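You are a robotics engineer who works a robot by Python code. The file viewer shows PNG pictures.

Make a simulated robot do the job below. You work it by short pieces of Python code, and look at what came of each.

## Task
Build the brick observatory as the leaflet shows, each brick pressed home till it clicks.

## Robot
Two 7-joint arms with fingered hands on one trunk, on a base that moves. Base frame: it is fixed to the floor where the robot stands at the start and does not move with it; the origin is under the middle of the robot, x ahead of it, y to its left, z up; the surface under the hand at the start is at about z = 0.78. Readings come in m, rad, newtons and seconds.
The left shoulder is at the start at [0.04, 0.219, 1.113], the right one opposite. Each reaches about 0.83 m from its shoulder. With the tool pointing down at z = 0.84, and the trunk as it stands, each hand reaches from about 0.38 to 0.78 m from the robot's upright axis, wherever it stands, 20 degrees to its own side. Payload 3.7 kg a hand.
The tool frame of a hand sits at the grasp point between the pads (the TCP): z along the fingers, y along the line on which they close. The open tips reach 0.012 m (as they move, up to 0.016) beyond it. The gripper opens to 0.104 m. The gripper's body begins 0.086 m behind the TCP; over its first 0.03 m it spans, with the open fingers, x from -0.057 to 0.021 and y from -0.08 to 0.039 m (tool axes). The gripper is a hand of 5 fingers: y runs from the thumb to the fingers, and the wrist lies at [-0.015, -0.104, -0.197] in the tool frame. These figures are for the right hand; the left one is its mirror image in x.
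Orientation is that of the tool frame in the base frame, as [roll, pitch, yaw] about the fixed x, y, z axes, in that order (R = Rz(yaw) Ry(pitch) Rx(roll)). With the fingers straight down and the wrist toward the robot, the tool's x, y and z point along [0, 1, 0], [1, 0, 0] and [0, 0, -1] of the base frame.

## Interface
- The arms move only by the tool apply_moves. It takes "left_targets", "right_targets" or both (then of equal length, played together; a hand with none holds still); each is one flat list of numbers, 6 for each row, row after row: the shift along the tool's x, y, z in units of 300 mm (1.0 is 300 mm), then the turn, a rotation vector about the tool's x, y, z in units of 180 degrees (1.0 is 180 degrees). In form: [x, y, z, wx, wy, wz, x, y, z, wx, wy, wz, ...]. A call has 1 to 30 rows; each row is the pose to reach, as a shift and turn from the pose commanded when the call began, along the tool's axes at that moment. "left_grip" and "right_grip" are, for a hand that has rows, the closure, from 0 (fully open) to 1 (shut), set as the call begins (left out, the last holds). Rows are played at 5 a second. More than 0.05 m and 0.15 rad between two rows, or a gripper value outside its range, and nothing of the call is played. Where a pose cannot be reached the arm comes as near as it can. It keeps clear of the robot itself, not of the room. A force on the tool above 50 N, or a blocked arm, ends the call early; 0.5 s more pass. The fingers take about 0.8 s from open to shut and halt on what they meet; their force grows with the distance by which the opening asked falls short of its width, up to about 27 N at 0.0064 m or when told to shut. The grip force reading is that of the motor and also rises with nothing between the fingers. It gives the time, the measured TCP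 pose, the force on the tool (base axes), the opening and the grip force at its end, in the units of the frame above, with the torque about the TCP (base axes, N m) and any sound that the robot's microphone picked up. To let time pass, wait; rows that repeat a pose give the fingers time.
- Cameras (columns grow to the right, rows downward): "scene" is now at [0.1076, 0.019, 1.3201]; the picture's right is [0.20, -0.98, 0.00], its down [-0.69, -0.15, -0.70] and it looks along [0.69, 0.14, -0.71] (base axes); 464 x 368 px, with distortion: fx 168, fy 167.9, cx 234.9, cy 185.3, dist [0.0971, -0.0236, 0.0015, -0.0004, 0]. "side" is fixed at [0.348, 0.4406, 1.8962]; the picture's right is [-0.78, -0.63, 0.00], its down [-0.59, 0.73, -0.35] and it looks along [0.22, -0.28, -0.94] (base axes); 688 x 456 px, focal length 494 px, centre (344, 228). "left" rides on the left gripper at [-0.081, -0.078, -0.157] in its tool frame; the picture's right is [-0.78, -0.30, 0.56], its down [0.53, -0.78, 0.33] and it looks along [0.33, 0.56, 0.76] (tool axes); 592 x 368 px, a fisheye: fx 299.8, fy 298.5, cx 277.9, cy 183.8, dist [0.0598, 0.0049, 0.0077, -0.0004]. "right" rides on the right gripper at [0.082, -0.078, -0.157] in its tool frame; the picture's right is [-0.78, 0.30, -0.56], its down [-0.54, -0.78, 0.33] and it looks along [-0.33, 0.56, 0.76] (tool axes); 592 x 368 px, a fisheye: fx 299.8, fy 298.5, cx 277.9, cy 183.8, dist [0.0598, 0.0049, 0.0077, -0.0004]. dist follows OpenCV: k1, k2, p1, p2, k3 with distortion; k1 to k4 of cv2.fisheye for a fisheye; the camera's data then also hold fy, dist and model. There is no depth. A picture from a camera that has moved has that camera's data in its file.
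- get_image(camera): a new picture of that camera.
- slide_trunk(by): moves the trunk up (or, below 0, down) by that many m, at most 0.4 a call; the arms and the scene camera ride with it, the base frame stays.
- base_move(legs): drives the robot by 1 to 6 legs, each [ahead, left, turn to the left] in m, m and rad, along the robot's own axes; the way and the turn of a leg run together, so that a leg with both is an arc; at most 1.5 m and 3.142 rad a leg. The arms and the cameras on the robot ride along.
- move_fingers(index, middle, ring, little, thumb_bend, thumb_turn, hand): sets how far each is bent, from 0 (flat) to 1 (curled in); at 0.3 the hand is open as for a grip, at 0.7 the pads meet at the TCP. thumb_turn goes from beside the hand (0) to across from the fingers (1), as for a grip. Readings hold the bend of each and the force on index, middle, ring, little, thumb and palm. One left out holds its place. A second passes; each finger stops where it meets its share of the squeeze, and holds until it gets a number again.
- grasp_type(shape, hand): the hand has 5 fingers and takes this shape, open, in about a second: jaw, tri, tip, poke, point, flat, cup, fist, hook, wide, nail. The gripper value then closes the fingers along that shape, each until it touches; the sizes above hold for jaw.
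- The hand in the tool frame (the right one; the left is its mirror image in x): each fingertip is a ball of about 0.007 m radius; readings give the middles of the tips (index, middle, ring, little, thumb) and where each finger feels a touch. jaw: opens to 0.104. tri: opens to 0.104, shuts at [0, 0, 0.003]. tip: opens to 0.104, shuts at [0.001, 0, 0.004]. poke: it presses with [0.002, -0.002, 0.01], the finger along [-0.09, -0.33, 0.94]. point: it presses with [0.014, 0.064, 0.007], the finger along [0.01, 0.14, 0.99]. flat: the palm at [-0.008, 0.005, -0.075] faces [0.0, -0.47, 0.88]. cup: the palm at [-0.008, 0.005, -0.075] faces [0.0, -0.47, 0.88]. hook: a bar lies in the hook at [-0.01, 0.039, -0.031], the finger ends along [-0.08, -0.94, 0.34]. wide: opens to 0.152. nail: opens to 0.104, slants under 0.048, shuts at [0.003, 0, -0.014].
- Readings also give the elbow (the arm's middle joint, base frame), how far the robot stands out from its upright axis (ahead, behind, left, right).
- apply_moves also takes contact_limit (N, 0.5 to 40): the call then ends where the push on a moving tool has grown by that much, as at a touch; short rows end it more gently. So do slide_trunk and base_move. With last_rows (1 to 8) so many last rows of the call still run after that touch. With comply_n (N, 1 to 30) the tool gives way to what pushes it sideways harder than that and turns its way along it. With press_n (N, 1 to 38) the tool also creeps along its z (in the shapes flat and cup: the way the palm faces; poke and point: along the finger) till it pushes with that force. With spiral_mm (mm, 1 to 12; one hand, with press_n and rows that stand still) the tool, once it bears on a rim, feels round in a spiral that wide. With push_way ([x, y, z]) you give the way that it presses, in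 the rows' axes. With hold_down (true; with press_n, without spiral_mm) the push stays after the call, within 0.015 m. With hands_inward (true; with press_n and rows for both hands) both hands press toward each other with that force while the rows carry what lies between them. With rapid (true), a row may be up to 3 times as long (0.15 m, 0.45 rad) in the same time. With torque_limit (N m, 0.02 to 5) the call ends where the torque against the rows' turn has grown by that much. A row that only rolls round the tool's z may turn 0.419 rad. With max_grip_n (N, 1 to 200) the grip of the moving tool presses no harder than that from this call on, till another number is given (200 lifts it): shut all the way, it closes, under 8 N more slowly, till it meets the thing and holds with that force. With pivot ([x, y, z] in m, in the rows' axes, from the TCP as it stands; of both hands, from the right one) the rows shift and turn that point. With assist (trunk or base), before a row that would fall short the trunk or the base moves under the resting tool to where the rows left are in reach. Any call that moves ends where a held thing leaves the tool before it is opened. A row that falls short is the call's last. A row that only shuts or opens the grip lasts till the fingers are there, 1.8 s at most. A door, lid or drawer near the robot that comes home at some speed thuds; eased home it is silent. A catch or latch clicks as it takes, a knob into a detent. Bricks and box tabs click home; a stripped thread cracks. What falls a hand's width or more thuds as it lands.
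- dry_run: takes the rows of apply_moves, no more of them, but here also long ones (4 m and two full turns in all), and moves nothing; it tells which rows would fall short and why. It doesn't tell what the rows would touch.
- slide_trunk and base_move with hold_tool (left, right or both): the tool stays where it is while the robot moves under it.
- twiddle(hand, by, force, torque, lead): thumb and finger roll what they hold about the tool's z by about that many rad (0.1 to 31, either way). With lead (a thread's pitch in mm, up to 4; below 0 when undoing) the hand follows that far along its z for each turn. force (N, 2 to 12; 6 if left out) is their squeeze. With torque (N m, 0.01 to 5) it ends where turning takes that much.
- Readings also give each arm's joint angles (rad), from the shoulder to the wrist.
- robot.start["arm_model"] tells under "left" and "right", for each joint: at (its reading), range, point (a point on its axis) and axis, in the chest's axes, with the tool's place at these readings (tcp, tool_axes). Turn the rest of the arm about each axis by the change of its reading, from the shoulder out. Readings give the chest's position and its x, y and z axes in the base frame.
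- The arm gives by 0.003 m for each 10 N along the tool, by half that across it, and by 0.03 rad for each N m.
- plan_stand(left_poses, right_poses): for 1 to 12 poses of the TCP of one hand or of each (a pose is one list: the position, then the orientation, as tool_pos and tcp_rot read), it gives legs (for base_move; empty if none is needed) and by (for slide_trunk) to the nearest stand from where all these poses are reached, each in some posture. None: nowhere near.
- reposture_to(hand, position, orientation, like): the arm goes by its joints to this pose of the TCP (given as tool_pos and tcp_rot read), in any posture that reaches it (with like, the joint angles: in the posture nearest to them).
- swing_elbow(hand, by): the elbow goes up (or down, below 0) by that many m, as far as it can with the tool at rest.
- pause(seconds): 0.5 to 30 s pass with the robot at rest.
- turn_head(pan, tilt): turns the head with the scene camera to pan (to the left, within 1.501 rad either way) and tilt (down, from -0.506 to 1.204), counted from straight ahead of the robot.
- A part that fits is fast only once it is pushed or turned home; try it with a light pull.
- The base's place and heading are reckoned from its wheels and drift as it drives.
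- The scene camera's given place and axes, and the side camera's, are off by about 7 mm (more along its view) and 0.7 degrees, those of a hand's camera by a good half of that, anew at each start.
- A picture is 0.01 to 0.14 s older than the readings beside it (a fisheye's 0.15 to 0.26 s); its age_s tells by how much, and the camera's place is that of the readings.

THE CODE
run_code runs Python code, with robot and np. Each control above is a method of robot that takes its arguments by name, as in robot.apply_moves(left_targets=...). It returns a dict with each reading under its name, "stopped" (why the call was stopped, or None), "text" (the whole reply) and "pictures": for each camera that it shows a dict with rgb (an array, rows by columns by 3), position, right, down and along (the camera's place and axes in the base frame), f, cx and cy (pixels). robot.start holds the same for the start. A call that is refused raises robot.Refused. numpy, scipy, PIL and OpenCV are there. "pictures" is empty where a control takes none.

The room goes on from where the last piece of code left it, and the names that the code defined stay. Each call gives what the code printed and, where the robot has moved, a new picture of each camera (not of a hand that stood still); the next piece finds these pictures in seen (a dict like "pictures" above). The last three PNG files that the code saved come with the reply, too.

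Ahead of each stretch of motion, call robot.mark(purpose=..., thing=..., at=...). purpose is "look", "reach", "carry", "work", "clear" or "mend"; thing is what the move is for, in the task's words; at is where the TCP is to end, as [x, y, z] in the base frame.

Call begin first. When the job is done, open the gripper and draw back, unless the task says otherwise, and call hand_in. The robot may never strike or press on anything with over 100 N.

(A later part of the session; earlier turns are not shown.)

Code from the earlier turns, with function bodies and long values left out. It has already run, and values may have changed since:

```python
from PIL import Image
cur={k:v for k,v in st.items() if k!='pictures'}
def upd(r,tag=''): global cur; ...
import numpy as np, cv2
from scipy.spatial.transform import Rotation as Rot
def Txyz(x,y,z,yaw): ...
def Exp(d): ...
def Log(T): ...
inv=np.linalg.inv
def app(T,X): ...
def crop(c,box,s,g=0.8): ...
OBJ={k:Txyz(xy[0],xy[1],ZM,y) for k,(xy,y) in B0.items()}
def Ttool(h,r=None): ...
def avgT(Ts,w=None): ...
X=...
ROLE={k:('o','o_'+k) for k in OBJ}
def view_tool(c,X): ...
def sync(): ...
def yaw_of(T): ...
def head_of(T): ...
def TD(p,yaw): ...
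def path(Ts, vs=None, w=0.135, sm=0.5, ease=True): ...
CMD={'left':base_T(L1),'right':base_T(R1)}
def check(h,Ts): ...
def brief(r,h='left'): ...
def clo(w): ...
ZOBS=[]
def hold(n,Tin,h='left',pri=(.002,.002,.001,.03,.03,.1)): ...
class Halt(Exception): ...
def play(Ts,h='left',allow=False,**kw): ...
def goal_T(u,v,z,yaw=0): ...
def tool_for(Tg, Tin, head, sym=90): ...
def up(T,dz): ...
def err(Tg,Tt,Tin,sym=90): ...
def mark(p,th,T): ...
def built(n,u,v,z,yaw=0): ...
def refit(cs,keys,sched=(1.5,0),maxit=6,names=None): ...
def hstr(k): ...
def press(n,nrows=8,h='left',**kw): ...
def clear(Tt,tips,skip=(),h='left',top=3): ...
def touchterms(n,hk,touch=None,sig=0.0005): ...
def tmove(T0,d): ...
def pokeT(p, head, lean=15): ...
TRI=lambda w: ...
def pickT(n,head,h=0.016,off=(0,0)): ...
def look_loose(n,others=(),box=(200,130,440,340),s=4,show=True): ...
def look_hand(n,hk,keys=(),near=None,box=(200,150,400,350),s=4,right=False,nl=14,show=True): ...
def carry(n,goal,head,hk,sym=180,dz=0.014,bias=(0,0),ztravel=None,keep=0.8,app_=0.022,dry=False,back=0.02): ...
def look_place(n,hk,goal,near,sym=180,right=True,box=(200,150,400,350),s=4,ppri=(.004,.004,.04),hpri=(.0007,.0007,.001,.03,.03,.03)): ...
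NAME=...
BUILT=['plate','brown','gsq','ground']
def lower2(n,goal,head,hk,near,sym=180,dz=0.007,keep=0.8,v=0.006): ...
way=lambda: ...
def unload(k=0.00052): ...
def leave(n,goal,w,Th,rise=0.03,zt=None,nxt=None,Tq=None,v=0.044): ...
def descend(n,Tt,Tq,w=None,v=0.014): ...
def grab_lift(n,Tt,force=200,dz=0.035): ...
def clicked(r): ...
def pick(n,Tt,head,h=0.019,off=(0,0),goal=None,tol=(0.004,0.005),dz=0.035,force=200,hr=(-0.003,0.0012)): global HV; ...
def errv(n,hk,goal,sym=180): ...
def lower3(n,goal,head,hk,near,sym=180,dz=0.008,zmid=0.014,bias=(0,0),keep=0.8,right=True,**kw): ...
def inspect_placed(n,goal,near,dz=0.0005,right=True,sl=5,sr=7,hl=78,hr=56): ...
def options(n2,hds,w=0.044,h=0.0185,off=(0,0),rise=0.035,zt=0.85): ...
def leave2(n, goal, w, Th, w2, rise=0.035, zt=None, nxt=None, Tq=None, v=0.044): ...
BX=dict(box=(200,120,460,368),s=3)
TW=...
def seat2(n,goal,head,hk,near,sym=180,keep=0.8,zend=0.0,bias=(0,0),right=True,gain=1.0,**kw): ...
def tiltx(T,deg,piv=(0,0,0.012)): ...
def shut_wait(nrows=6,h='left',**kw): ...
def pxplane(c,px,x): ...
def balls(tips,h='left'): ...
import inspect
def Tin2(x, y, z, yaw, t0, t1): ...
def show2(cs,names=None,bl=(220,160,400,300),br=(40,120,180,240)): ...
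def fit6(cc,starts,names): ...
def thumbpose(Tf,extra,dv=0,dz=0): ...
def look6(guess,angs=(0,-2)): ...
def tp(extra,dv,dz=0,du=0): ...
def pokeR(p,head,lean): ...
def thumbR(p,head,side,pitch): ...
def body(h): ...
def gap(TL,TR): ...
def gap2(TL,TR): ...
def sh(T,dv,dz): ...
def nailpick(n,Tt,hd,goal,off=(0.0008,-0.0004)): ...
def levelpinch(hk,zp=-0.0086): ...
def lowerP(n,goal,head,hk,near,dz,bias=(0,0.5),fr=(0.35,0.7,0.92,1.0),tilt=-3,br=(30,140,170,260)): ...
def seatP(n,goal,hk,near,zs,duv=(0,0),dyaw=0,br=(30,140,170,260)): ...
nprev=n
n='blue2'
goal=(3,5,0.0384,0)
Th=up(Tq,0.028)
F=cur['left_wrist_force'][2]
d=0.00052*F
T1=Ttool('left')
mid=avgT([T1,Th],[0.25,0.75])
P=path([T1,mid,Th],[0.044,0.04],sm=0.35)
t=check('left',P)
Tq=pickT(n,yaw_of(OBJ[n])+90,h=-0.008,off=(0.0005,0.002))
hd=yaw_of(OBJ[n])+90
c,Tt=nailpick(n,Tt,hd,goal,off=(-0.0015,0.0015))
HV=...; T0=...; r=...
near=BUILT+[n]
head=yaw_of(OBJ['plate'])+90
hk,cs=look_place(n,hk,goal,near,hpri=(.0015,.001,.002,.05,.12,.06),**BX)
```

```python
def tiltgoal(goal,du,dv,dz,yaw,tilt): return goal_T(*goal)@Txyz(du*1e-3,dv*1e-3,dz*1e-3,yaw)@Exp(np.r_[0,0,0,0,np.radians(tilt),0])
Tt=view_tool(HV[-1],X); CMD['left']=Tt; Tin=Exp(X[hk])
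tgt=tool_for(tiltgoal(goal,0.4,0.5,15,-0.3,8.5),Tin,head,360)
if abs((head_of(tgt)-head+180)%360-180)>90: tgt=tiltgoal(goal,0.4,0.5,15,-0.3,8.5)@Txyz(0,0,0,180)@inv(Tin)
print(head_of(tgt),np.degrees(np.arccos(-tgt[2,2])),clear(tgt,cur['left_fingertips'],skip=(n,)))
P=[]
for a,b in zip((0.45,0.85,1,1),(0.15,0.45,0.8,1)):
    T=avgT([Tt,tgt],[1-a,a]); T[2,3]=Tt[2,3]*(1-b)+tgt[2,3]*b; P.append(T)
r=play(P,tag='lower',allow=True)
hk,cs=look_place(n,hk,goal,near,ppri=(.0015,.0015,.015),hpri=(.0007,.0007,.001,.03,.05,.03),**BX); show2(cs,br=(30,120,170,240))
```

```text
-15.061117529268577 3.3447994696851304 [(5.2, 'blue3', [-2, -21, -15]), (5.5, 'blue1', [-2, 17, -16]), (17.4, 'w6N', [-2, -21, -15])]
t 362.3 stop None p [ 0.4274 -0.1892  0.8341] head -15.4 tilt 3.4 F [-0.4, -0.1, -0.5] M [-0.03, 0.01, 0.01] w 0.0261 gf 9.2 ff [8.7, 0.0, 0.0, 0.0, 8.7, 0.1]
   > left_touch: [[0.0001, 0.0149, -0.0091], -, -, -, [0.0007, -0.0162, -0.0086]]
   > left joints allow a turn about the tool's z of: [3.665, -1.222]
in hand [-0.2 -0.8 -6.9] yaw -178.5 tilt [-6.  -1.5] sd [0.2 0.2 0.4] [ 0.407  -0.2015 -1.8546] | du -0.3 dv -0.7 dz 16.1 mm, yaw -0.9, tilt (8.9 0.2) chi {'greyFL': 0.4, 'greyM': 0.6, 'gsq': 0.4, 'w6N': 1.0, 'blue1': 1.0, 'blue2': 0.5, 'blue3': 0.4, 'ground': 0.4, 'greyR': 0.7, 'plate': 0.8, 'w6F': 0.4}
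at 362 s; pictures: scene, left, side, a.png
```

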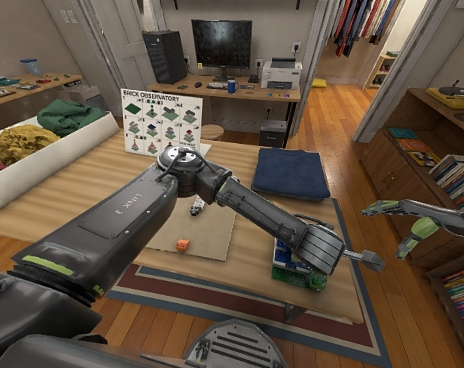

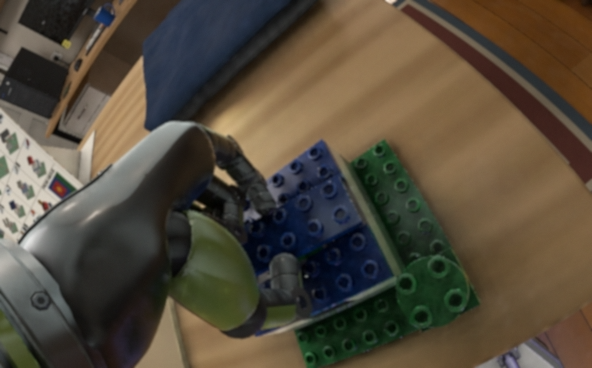

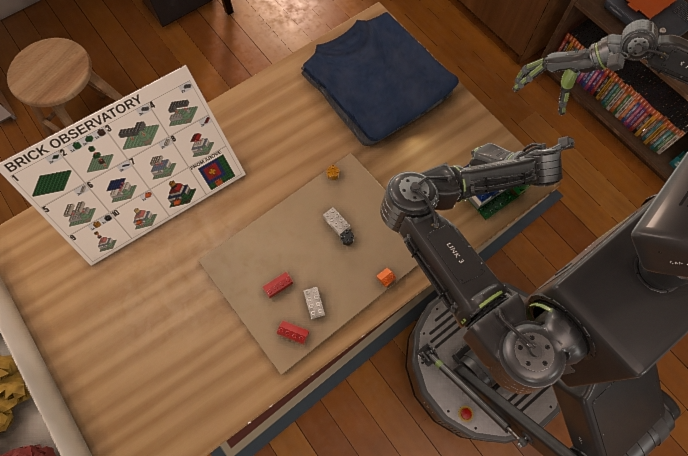

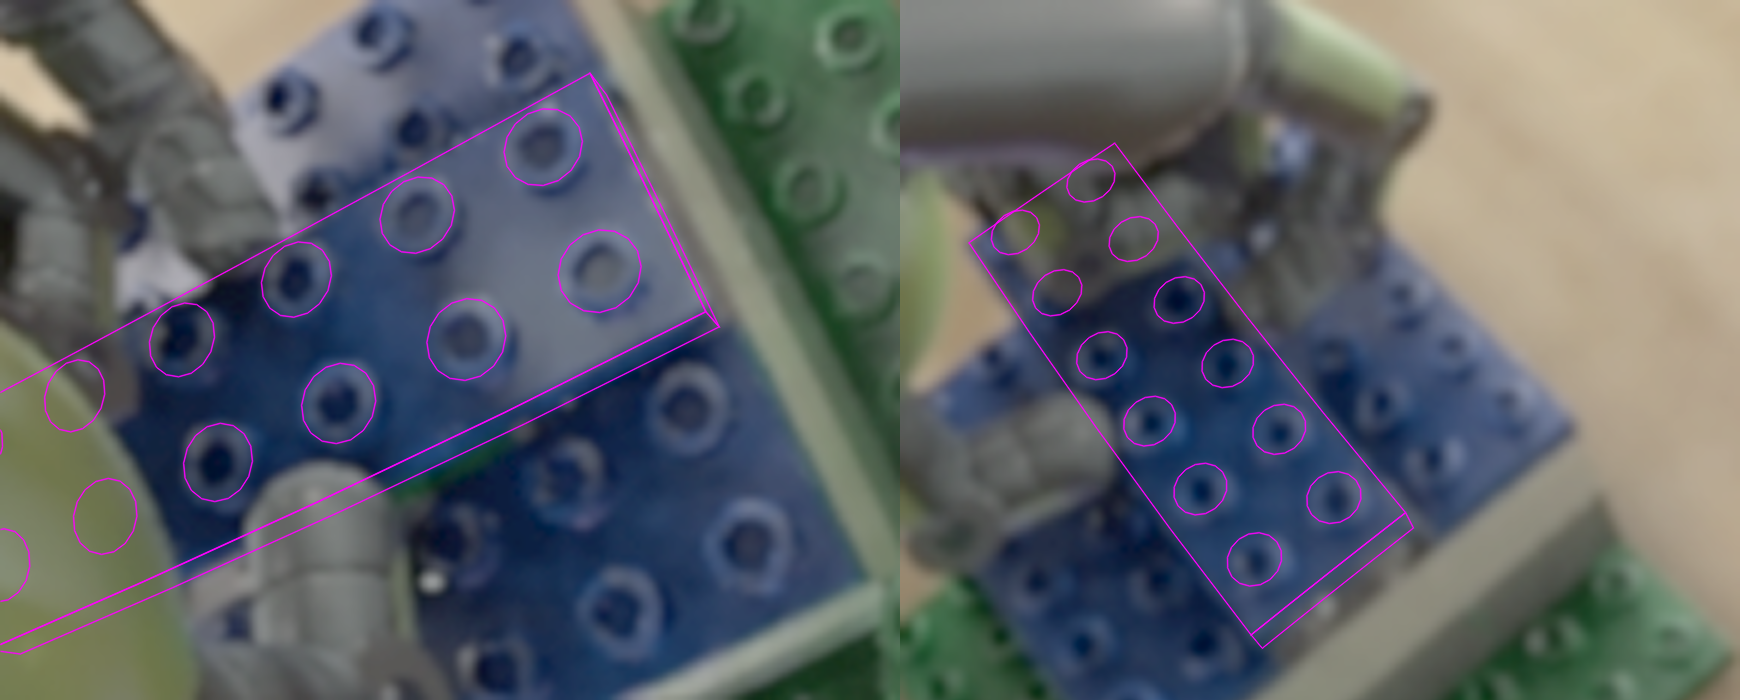

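```python
def vsblue(cs,hk,names=('blue1','blue3')):
    kp=ROLE['plate'][1]; sv={k:X[k].copy() for k in [kp,hk]+['v_%d'%c['id'] for c in cs]}; so=[c['obs'] for c in cs]
    for sub,tag in ((cs,'both'),(cs[:1],'left')):
        for c in cs: c['obs']={}
        ZOBS.clear(); touchterms(n,hk,sig=0.0008)
        refit(sub,[kp,hk],(0.5,0),5,names=list(names)+[n]); ZOBS.clear()
        print(tag,hstr(hk),'|',err(goal_T(*goal),view_tool(cs[0],X),Exp(X[hk]),180))
        for k,v in sv.items(): X[k][:]=v
    for c,o in zip(cs,so): c['obs']=o
    sync()
vsblue(cs,hk)
Image.fromarray(np.hstack([crop(cs[0],(270,140,390,280),7,0.45),crop(cs[1],(70,160,170,260),10,0.45)[:980]])).save('a.png')
```

```text
both in hand [-0.2 -0.7 -6.7] yaw -178.4 tilt [-5.9 -1.4] sd [0.2 0.2 0.4] | du -0.5 dv -0.7 dz 15.7 mm, yaw -0.9, tilt (8.8 0.3)
left in hand [-0.1 -0.7 -6.8] yaw -178.7 tilt [-6.3 -1.7] sd [0.3 0.3 0.5] | du -0.6 dv -0.6 dz 15.8 mm, yaw -0.5, tilt (9.3 0.1)
at 362 s; pictures: a.png
```

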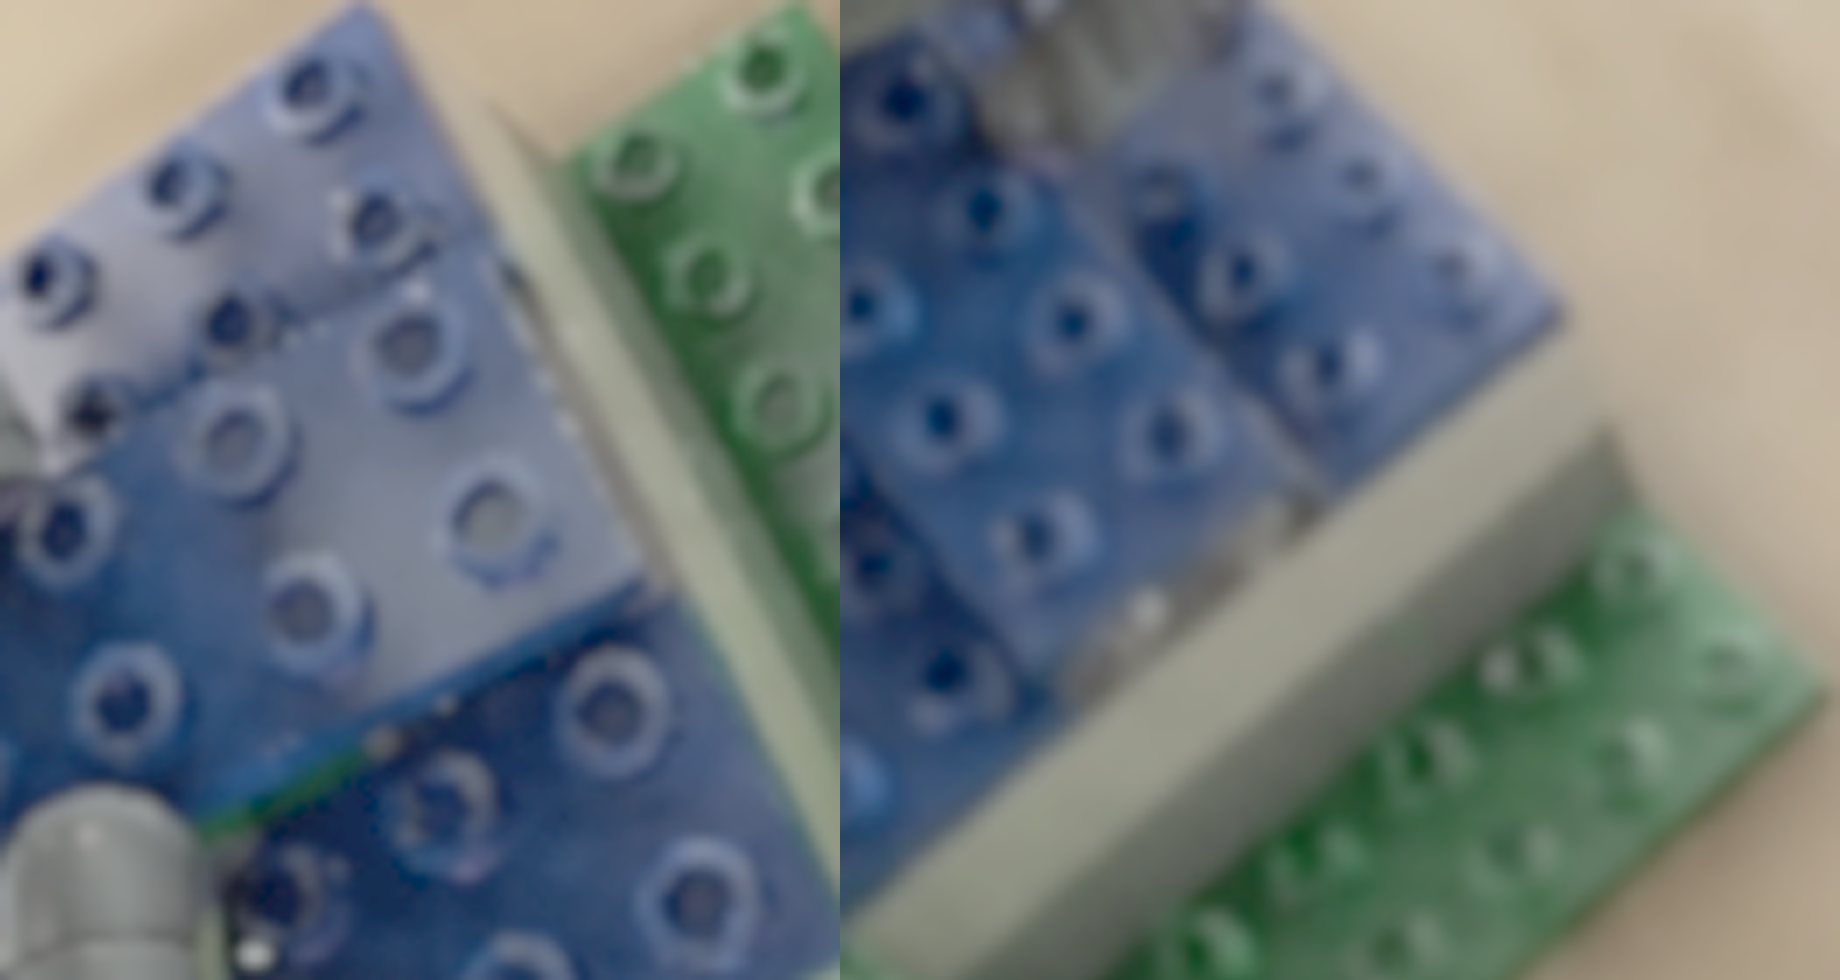

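```python
def stepP(steps,tag='seat'):
    Tt=view_tool(HV[-1],X); CMD['left']=Tt; P=[]
    for du,dv,dz,dy in steps:
        T=Tt.copy(); T[:3,3]+=OBJ['plate'][:3,:3]@np.r_[du,dv,dz]*1e-3; T[:3,:3]=Rot.from_euler('z',dy,degrees=True).as_matrix()@T[:3,:3]; P.append(T)
    return play(P,tag=tag,allow=True)
r=stepP([(0.9,0.9,-0.8,0.7),(0.9,0.9,-2.5,0.7),(0.9,0.9,-4.5,0.7),(0.9,0.9,-6,0.7)])
hk,cs=look_place(n,hk,goal,near,ppri=(.0015,.0015,.015),hpri=(.0007,.0007,.001,.03,.08,.03),**BX); show2(cs,br=(30,120,170,240)); vsblue(cs,hk)
Image.fromarray(np.hstack([crop(cs[0],(270,140,390,280),7,0.45),crop(cs[1],(70,160,170,260),10,0.45)[:980]])).save('b.png')
```

```text
t 363.3 stop None p [ 0.4279 -0.1906  0.8297] head -14.5 tilt 3.4 F [0.1, 0.4, 1.2] M [0.0, -0.03, -0.02] w 0.0261 gf 9.3 ff [9.4, 0.0, 0.0, 0.1, 9.2, 0.0]
   > left_touch: [[0.0008, 0.0152, -0.0084], -, -, -, [0.0006, -0.017, -0.0085]]
   > left joints allow a turn about the tool's z of: [3.665, -1.222]
in hand [-0.1 -0.8 -7.2] yaw -178.8 tilt [-6.3 -1.7] sd [0.2 0.2 0.4] [ 0.407  -0.2022 -1.8555] | du 0.1 dv -0.5 dz 11.2 mm, yaw 0.4, tilt (9.3 0.3) chi {'greyFL': 0.8, 'greyM': 0.5, 'gsq': 0.5, 'w6N': 0.9, 'blue1': 0.5, 'blue2': 0.3, 'blue3': 0.7, 'ground': 0.2, 'greyR': 0.5, 'plate': 0.7, 'w6F': 0.3}
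both in hand [-0.2 -0.7 -7.1] yaw -178.7 tilt [-6.1 -1.8] sd [0.2 0.2 0.4] | du 0.0 dv -0.4 dz 10.9 mm, yaw 0.3, tilt (9.0 0.2)
left in hand [-0.2 -0.9 -7.3] yaw -178.8 tilt [-6.3 -1.3] sd [0.3 0.3 0.5] | du 0.0 dv -0.6 dz 11.1 mm, yaw 0.5, tilt (9.3 0.7)
at 363 s; pictures: scene, left, side, a.png, b.png
```

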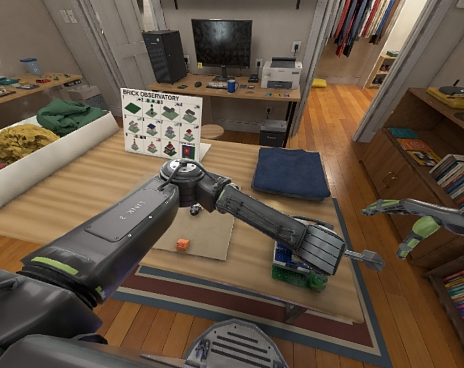

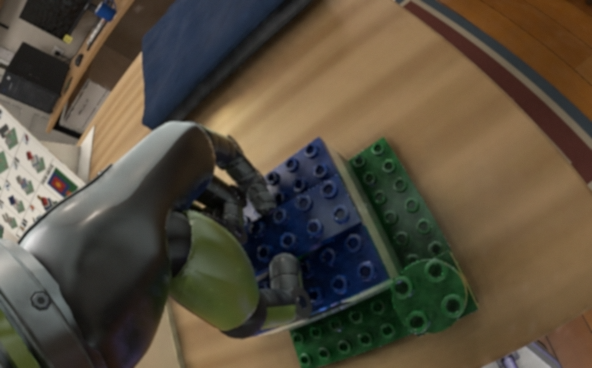

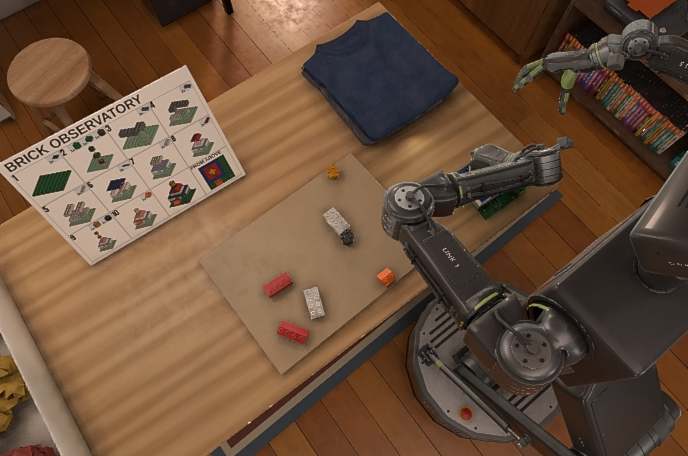

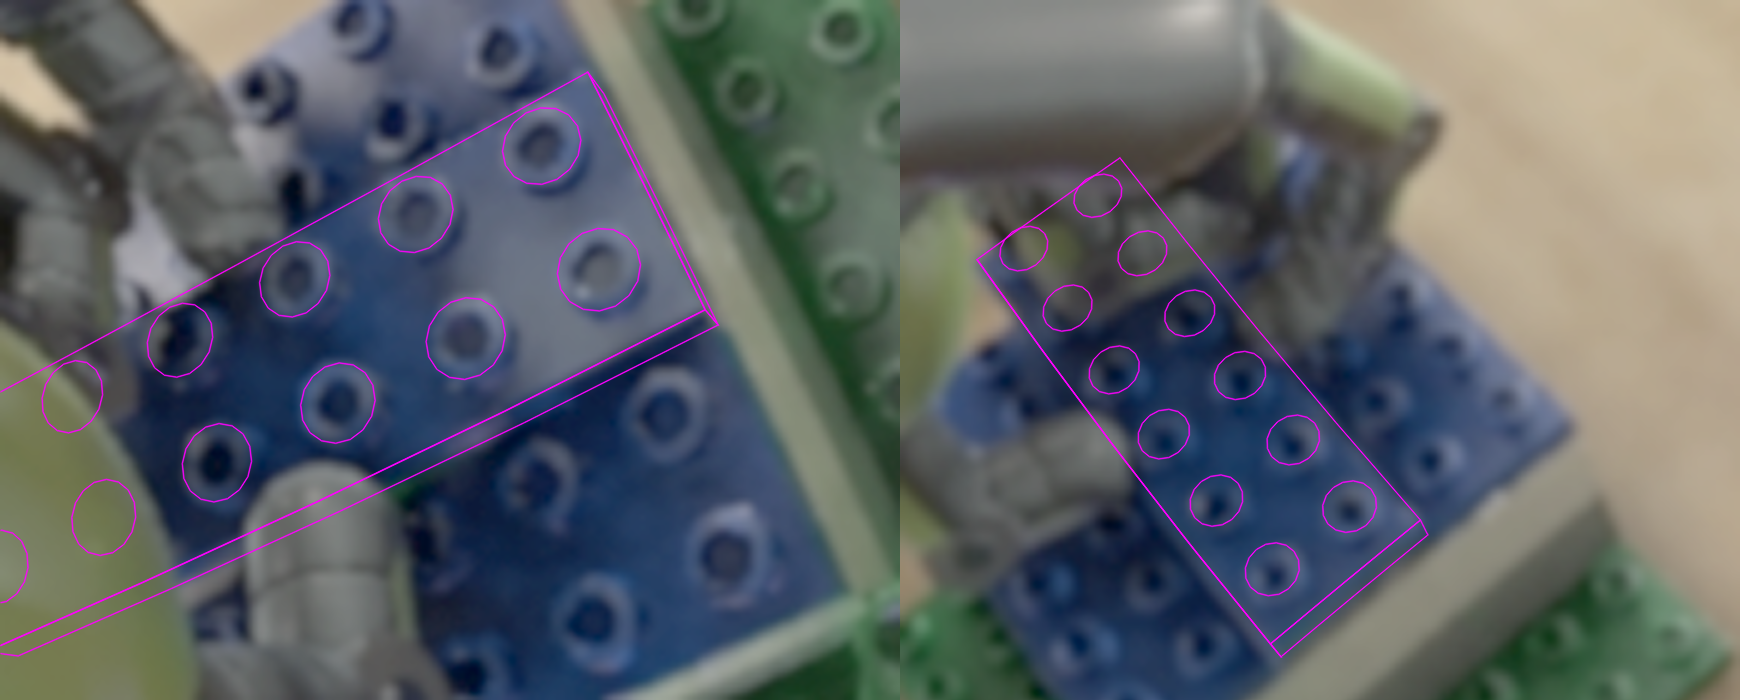

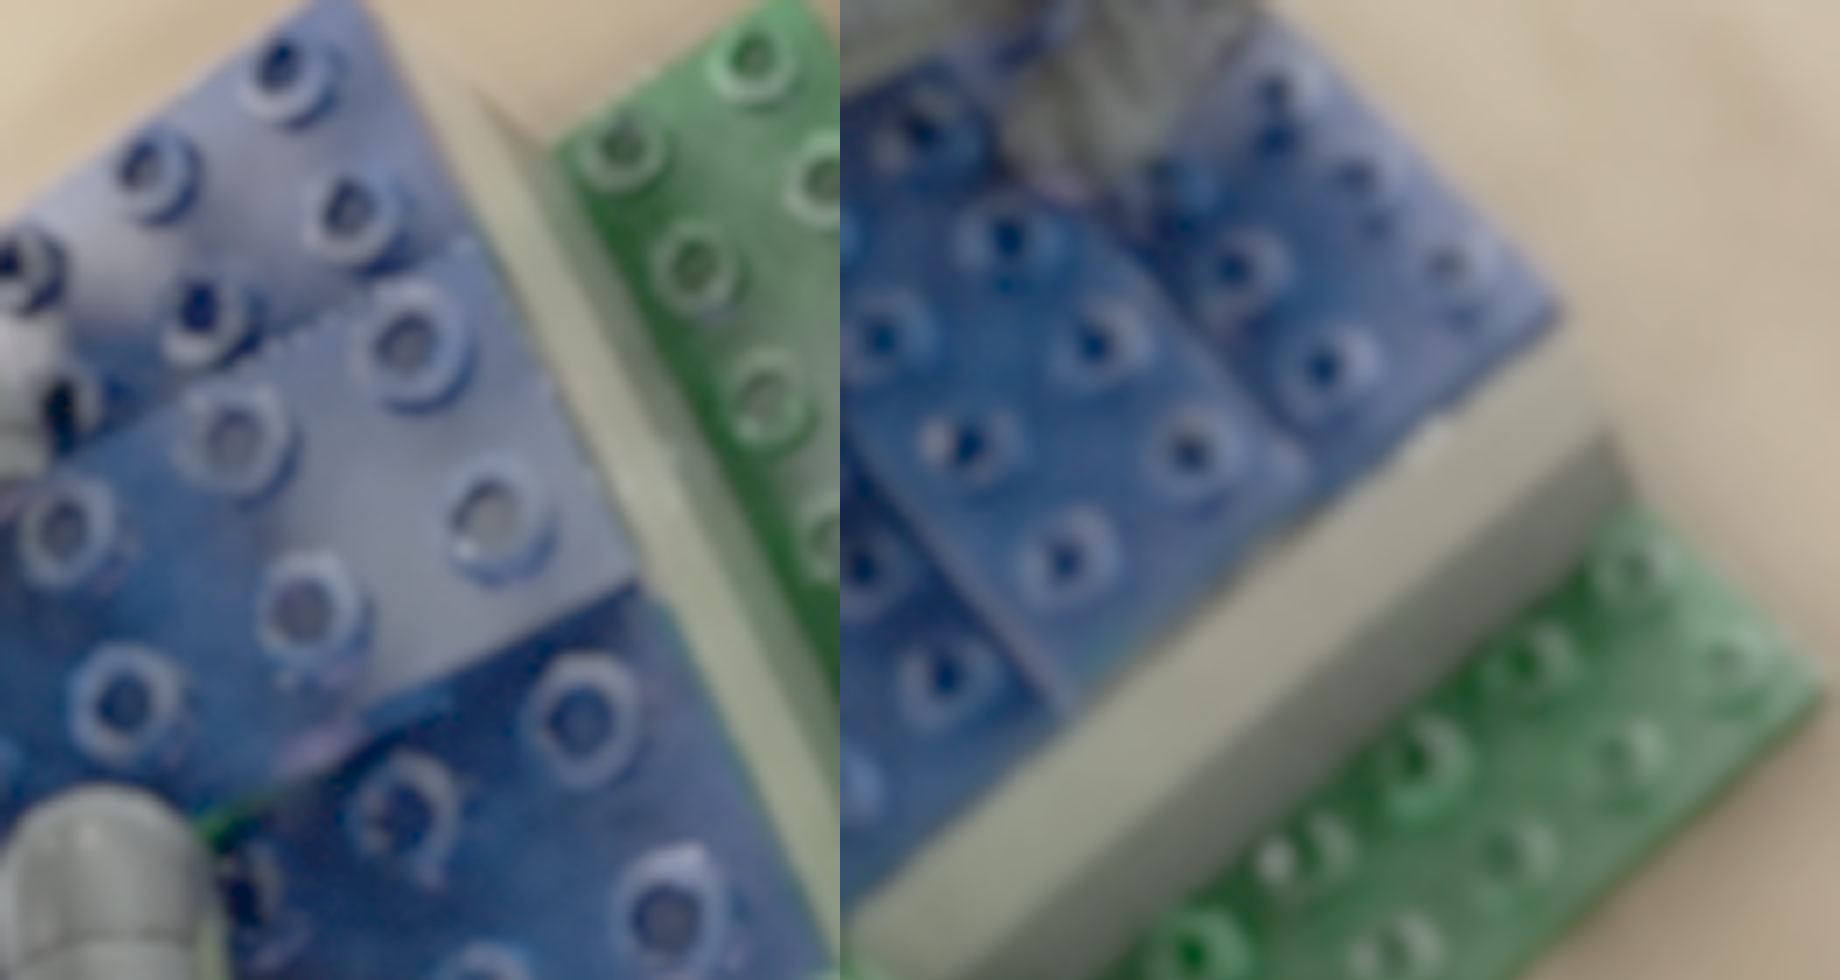

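```python
T0=Ttool('left'); CMD['left']=T0; head=yaw_of(OBJ['plate'])+90
pc=app(goal_T(*goal),np.array([-0.0005,-0.002,0.0064+0.0028+0.0075])); Th=up(pokeT(pc,head),0.022)
P=[T0,T0,T0]+path([T0,up(T0,0.018),Th],[0.012,0.02],sm=0.35); print(len(P),check('left',P))
mark('clear',NAME[n],Th); r=play(P,grip=clo(0.037),tag='leave',allow=True)
r=upd(robot.grasp_type(shape='poke',hand='left'),'shape'); brief(r)
cs,kq=inspect_placed(n,goal,near,dz=0.003); show2(cs,bl=(220,170,400,310),br=(30,120,170,240))
```

```text
9 every row is in reach
t 366.2 stop None p [ 0.423  -0.1881  0.8651] head -16.0 tilt 15.3 F [-0.1, 0.0, 0.4] M [0.05, 0.0, 0.0] w 0.0373 gf 0.1 ff [0.0, 0.1, 0.0, 0.0, 0.1, 0.0]
   > left joints allow a turn about the tool's z of: [1.571, -0.873]
t 367.8 stop None p [ 0.423  -0.1879  0.8647] head -16.0 tilt 15.2 F [-0.2, 0.3, 0.7] M [0.0, 0.03, -0.02] w 0.0 gf 0.1 ff [0.0, 0.0, 0.0, 0.0, 0.1, 0.1]
blue2 du -0.0 dv 0.6 dz 3.4 mm tilt (0.7 -0.1) yaw -0.5 sd [0.5 0.5 0.4 0.8 0.6 0.4] [ 0.4073 -0.2023 -1.8547]
at 368 s; pictures: scene, left, side, b.png, a.png
```

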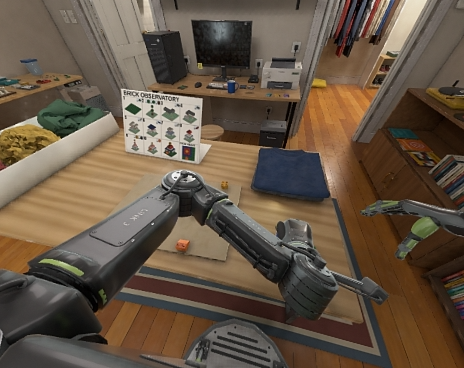

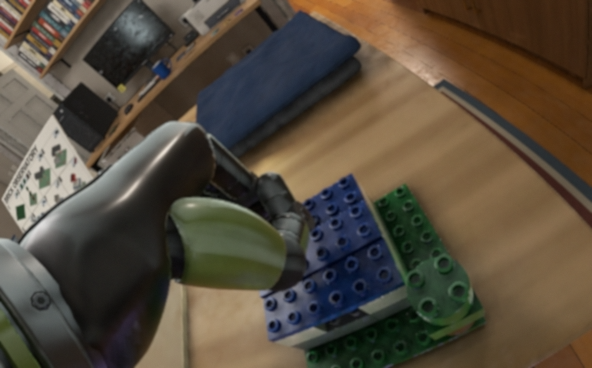

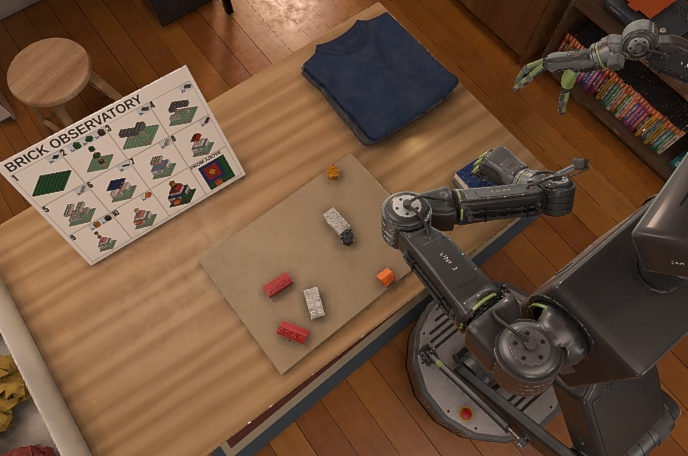

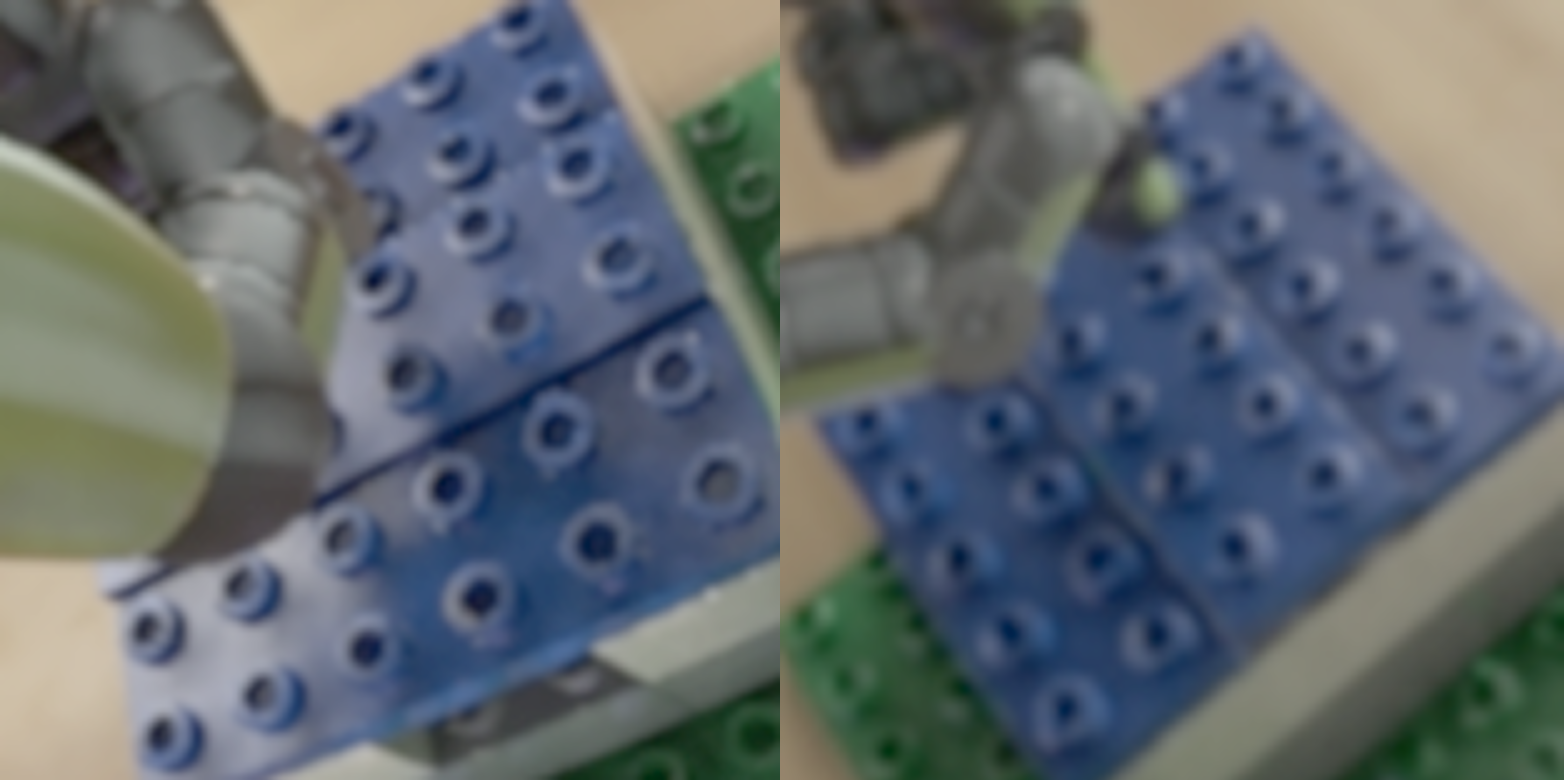

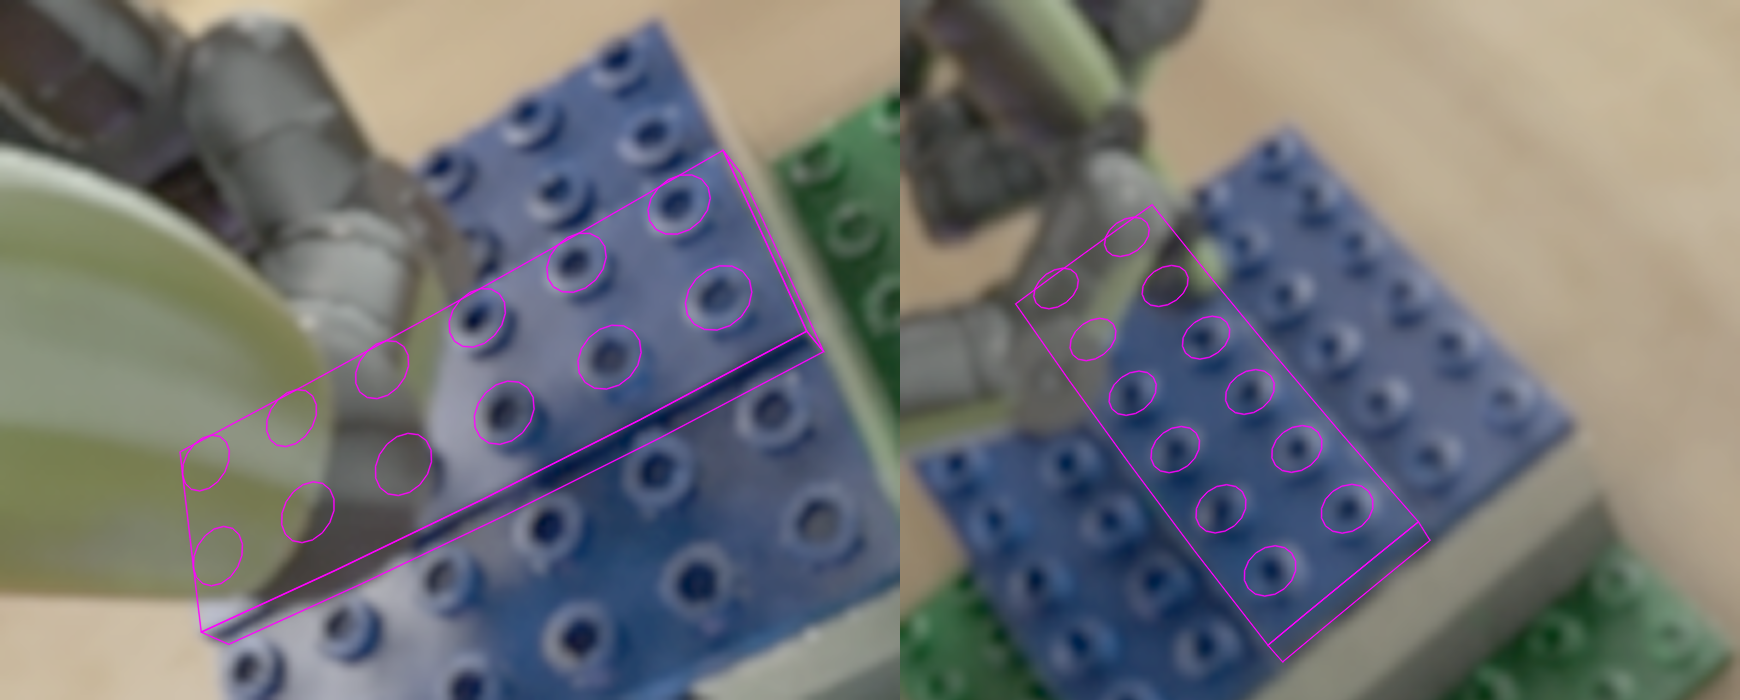

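```python
head=yaw_of(OBJ['plate'])+90
pc=app(goal_T(*goal),np.array([-0.0005,-0.002,0.0064+0.003+0.0095]))
Tq=pokeT(pc,head); T0=view_tool(cs[0],X); CMD['left']=T0; mark('work',NAME[n],up(Tq,-0.005))
r=play(path([T0,Tq],[0.010]),tag='down',allow=True)
r=press(30,8); print(clicked(r),app(inv(goal_T(*goal))@Ttool('left'),np.array([r['left_fingertips'][0],r['left_touch'][0]]))*1e3)
cs,kq=inspect_placed(n,goal,near,dz=0.001)
```

```text
t 369.1 stop None p [ 0.4221 -0.1881  0.8471] head -16.2 tilt 15.2 F [-0.2, -0.6, 0.5] M [0.01, 0.0, 0.02] w 0.0 gf 0.1 ff [0.0, 0.0, 0.1, 0.0, 0.1, 0.0]
   > left joints allow a turn about the tool's z of: [1.92, -1.047]
t 371.2 stop None p [ 0.423  -0.1875  0.841 ] head -15.7 tilt 16.6 F [2.5, 4.1, 29.7] M [-0.12, -0.11, 0.03] w 0.0 gf 0.1 ff [32.3, 0.0, 0.1, 0.0, 0.1, 0.0]
   > left_mean force: [-0.06, 3.04, 21.61]
   > left_touch: [[-0.0048, 0.0009, 0.0106], -, -, -, -]
   > right_mean force: [0.05, -0.11, 0.02]
   > left joints allow a turn about the tool's z of: [1.92, -1.047]
   > heard: click
True [[-0.8523 -3.5306 12.5577]
 [ 2.7285 -1.274   6.0136]]
blue2 du -0.2 dv 0.3 dz -0.1 mm tilt (1.0 0.1) yaw -0.2 sd [0.4 0.5 0.3 0.5 0.5 0.3] [ 0.4058 -0.2028 -1.8543]
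at 371 s; pictures: scene, left, side, b.png
```

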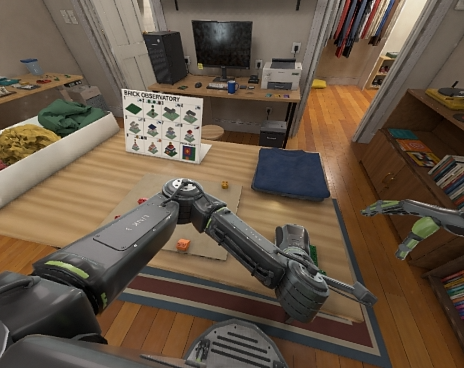

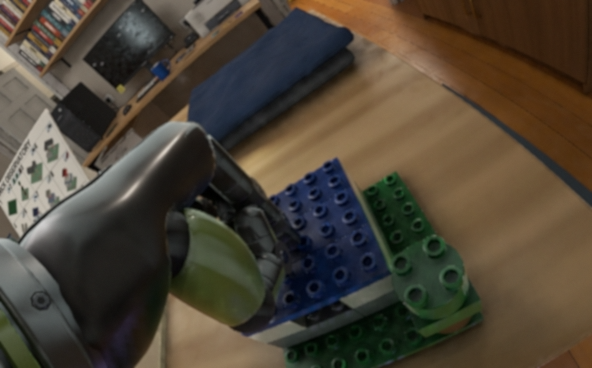

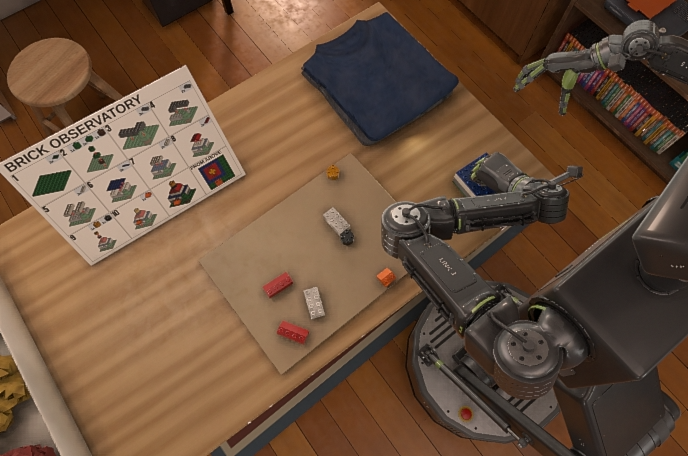

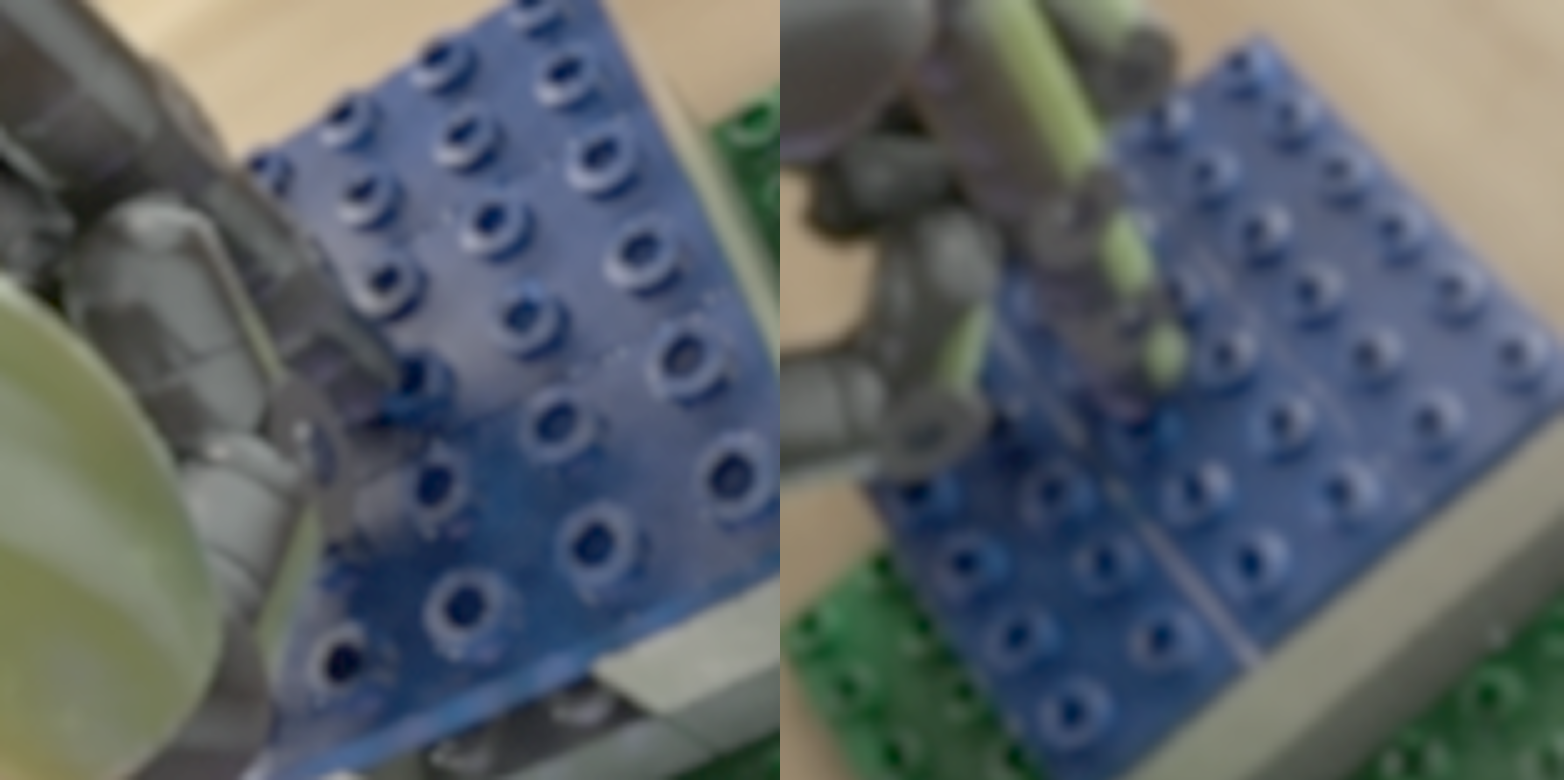

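```python
built(n,*goal); BUILT.append(n); sync()
for m in ('w4F','black','w4N','red1','red2','yellow','orange'): print(m,OBJ[m][:2,3],round(yaw_of(OBJ[m]),1))
y=yaw_of(OBJ['w4F']); options('w4F',[y-90,y+90],w=0.046,zt=0.87)
y=yaw_of(OBJ['w4N']); options('w4N',[y],w=0.078,h=0.0175,zt=0.87)
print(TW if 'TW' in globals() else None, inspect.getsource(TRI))
```

```text
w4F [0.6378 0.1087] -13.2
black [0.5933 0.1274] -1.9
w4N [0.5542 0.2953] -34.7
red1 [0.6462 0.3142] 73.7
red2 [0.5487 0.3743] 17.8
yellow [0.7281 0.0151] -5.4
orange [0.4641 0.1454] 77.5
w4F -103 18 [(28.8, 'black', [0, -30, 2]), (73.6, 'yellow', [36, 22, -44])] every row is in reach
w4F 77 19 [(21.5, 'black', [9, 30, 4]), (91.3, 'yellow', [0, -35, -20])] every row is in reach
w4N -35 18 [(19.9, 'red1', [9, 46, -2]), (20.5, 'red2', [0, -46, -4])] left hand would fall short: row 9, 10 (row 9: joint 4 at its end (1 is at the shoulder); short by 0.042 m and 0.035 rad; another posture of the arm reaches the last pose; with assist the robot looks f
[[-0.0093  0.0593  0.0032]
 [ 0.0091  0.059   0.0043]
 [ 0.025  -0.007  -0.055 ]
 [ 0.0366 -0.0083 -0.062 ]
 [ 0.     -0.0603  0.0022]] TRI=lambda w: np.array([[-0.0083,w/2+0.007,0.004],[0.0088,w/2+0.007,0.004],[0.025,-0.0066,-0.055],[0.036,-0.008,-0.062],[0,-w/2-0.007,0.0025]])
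at 371 s; pictures: scene, side
```

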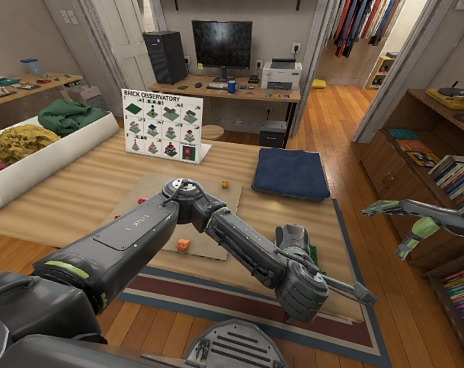

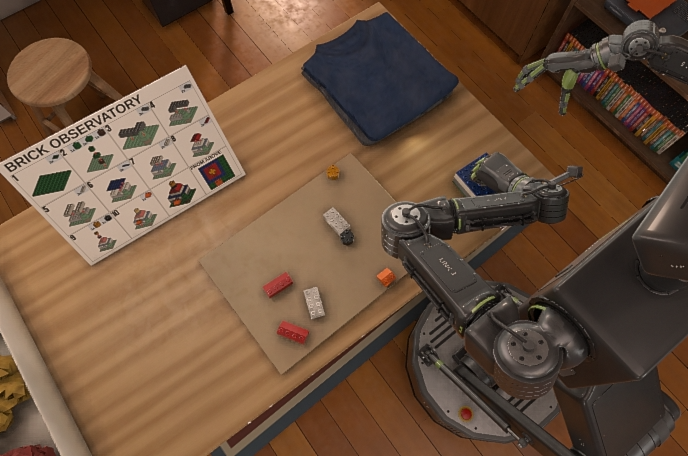

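```python
def offpoke(nprev,n,Tq,shape,w,hover=0.036,z1=0.879,zmid=0.86,turn=6):
    Th=up(Tq,hover); T0=Ttool('left'); F=cur['left_wrist_force'][2]; d=0.00052*F; CMD['left']=up(T0,-d)
    dh=(head_of(Tq)-head_of(T0)+180)%360-180
    T1=TD(np.r_[T0[:2,3]+(Th[:2,3]-T0[:2,3])*0.08,z1],head_of(T0)+np.clip(dh,-turn,turn))
    P=[up(T0,-0.55*d),up(T0,-0.1*d)]+path([T0,up(T0,0.02),T1],[0.012,0.03],sm=0.35)
    mid=avgT([T1,Th],[0.25,0.75]); mid[2,3]=zmid; P2=path([T1,mid,Th],[0.044,0.04],sm=0.35); t=check('left',P+P2); print(len(P),len(P2),t)
    if not t.startswith('every'): raise Halt(t)
    mark('clear',NAME[nprev],T1); r=play(P,tag='leave',allow=True)
    r=upd(robot.grasp_type(shape=shape,hand='left'),'shape'); brief(r); CMD['left']=Ttool('left')
    mark('reach',NAME[n],Tq); return play(P2,grip=clo(w),tag='hover',allow=True,max_grip_n=200)
nprev=n; n='w4F'; goal=(2,5,0.0448,90); hd=yaw_of(OBJ[n])-90
offpoke(nprev,n,pickT(n,hd,h=0.0185),'tri',0.046)
c,Tt=look_loose(n,others=('black',))
```

```text
8 13 every row is in reach
t 373.3 stop None p [ 0.4403 -0.1651  0.8804] head -22.1 tilt 1.6 F [-0.3, 0.3, -0.2] M [-0.06, -0.03, 0.02] w 0.0 gf 0.1 ff [0.0, 0.0, 0.0, 0.1, 0.0, 0.0]
   > left joints allow a turn about the tool's z of: [4.189, -1.571]
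t 374.2 stop None p [ 0.4406 -0.1653  0.8799] head -22.1 tilt 1.5 F [1.1, -0.4, 0.4] M [-0.02, 0.02, 0.01] w 0.0934 gf 0.0 ff [0.1, 0.0, 0.1, 0.0, 0.0, 0.0]
t 378.0 stop None p [0.6379 0.1093 0.8435] head -103.1 tilt 0.1 F [0.2, 0.2, -0.2] M [-0.02, -0.01, 0.0] w 0.046 gf 0.1 ff [0.0, 0.0, 0.0, 0.1, 0.0, 0.1]
   > left joints allow a turn about the tool's z of: [2.094, -3.665]
w4F in tool [ 0.0001 -0.0019  0.054 ] pos [0.6384 0.111 ] yaw -11.0 chi {'greyL': 0.3, 'w4N': 0.5, 'w4F': 0.4, 'black': 0.6, 'orange': 0.7, 'plate': 0.5}
at 378 s; pictures: scene, left, side, a.png
```

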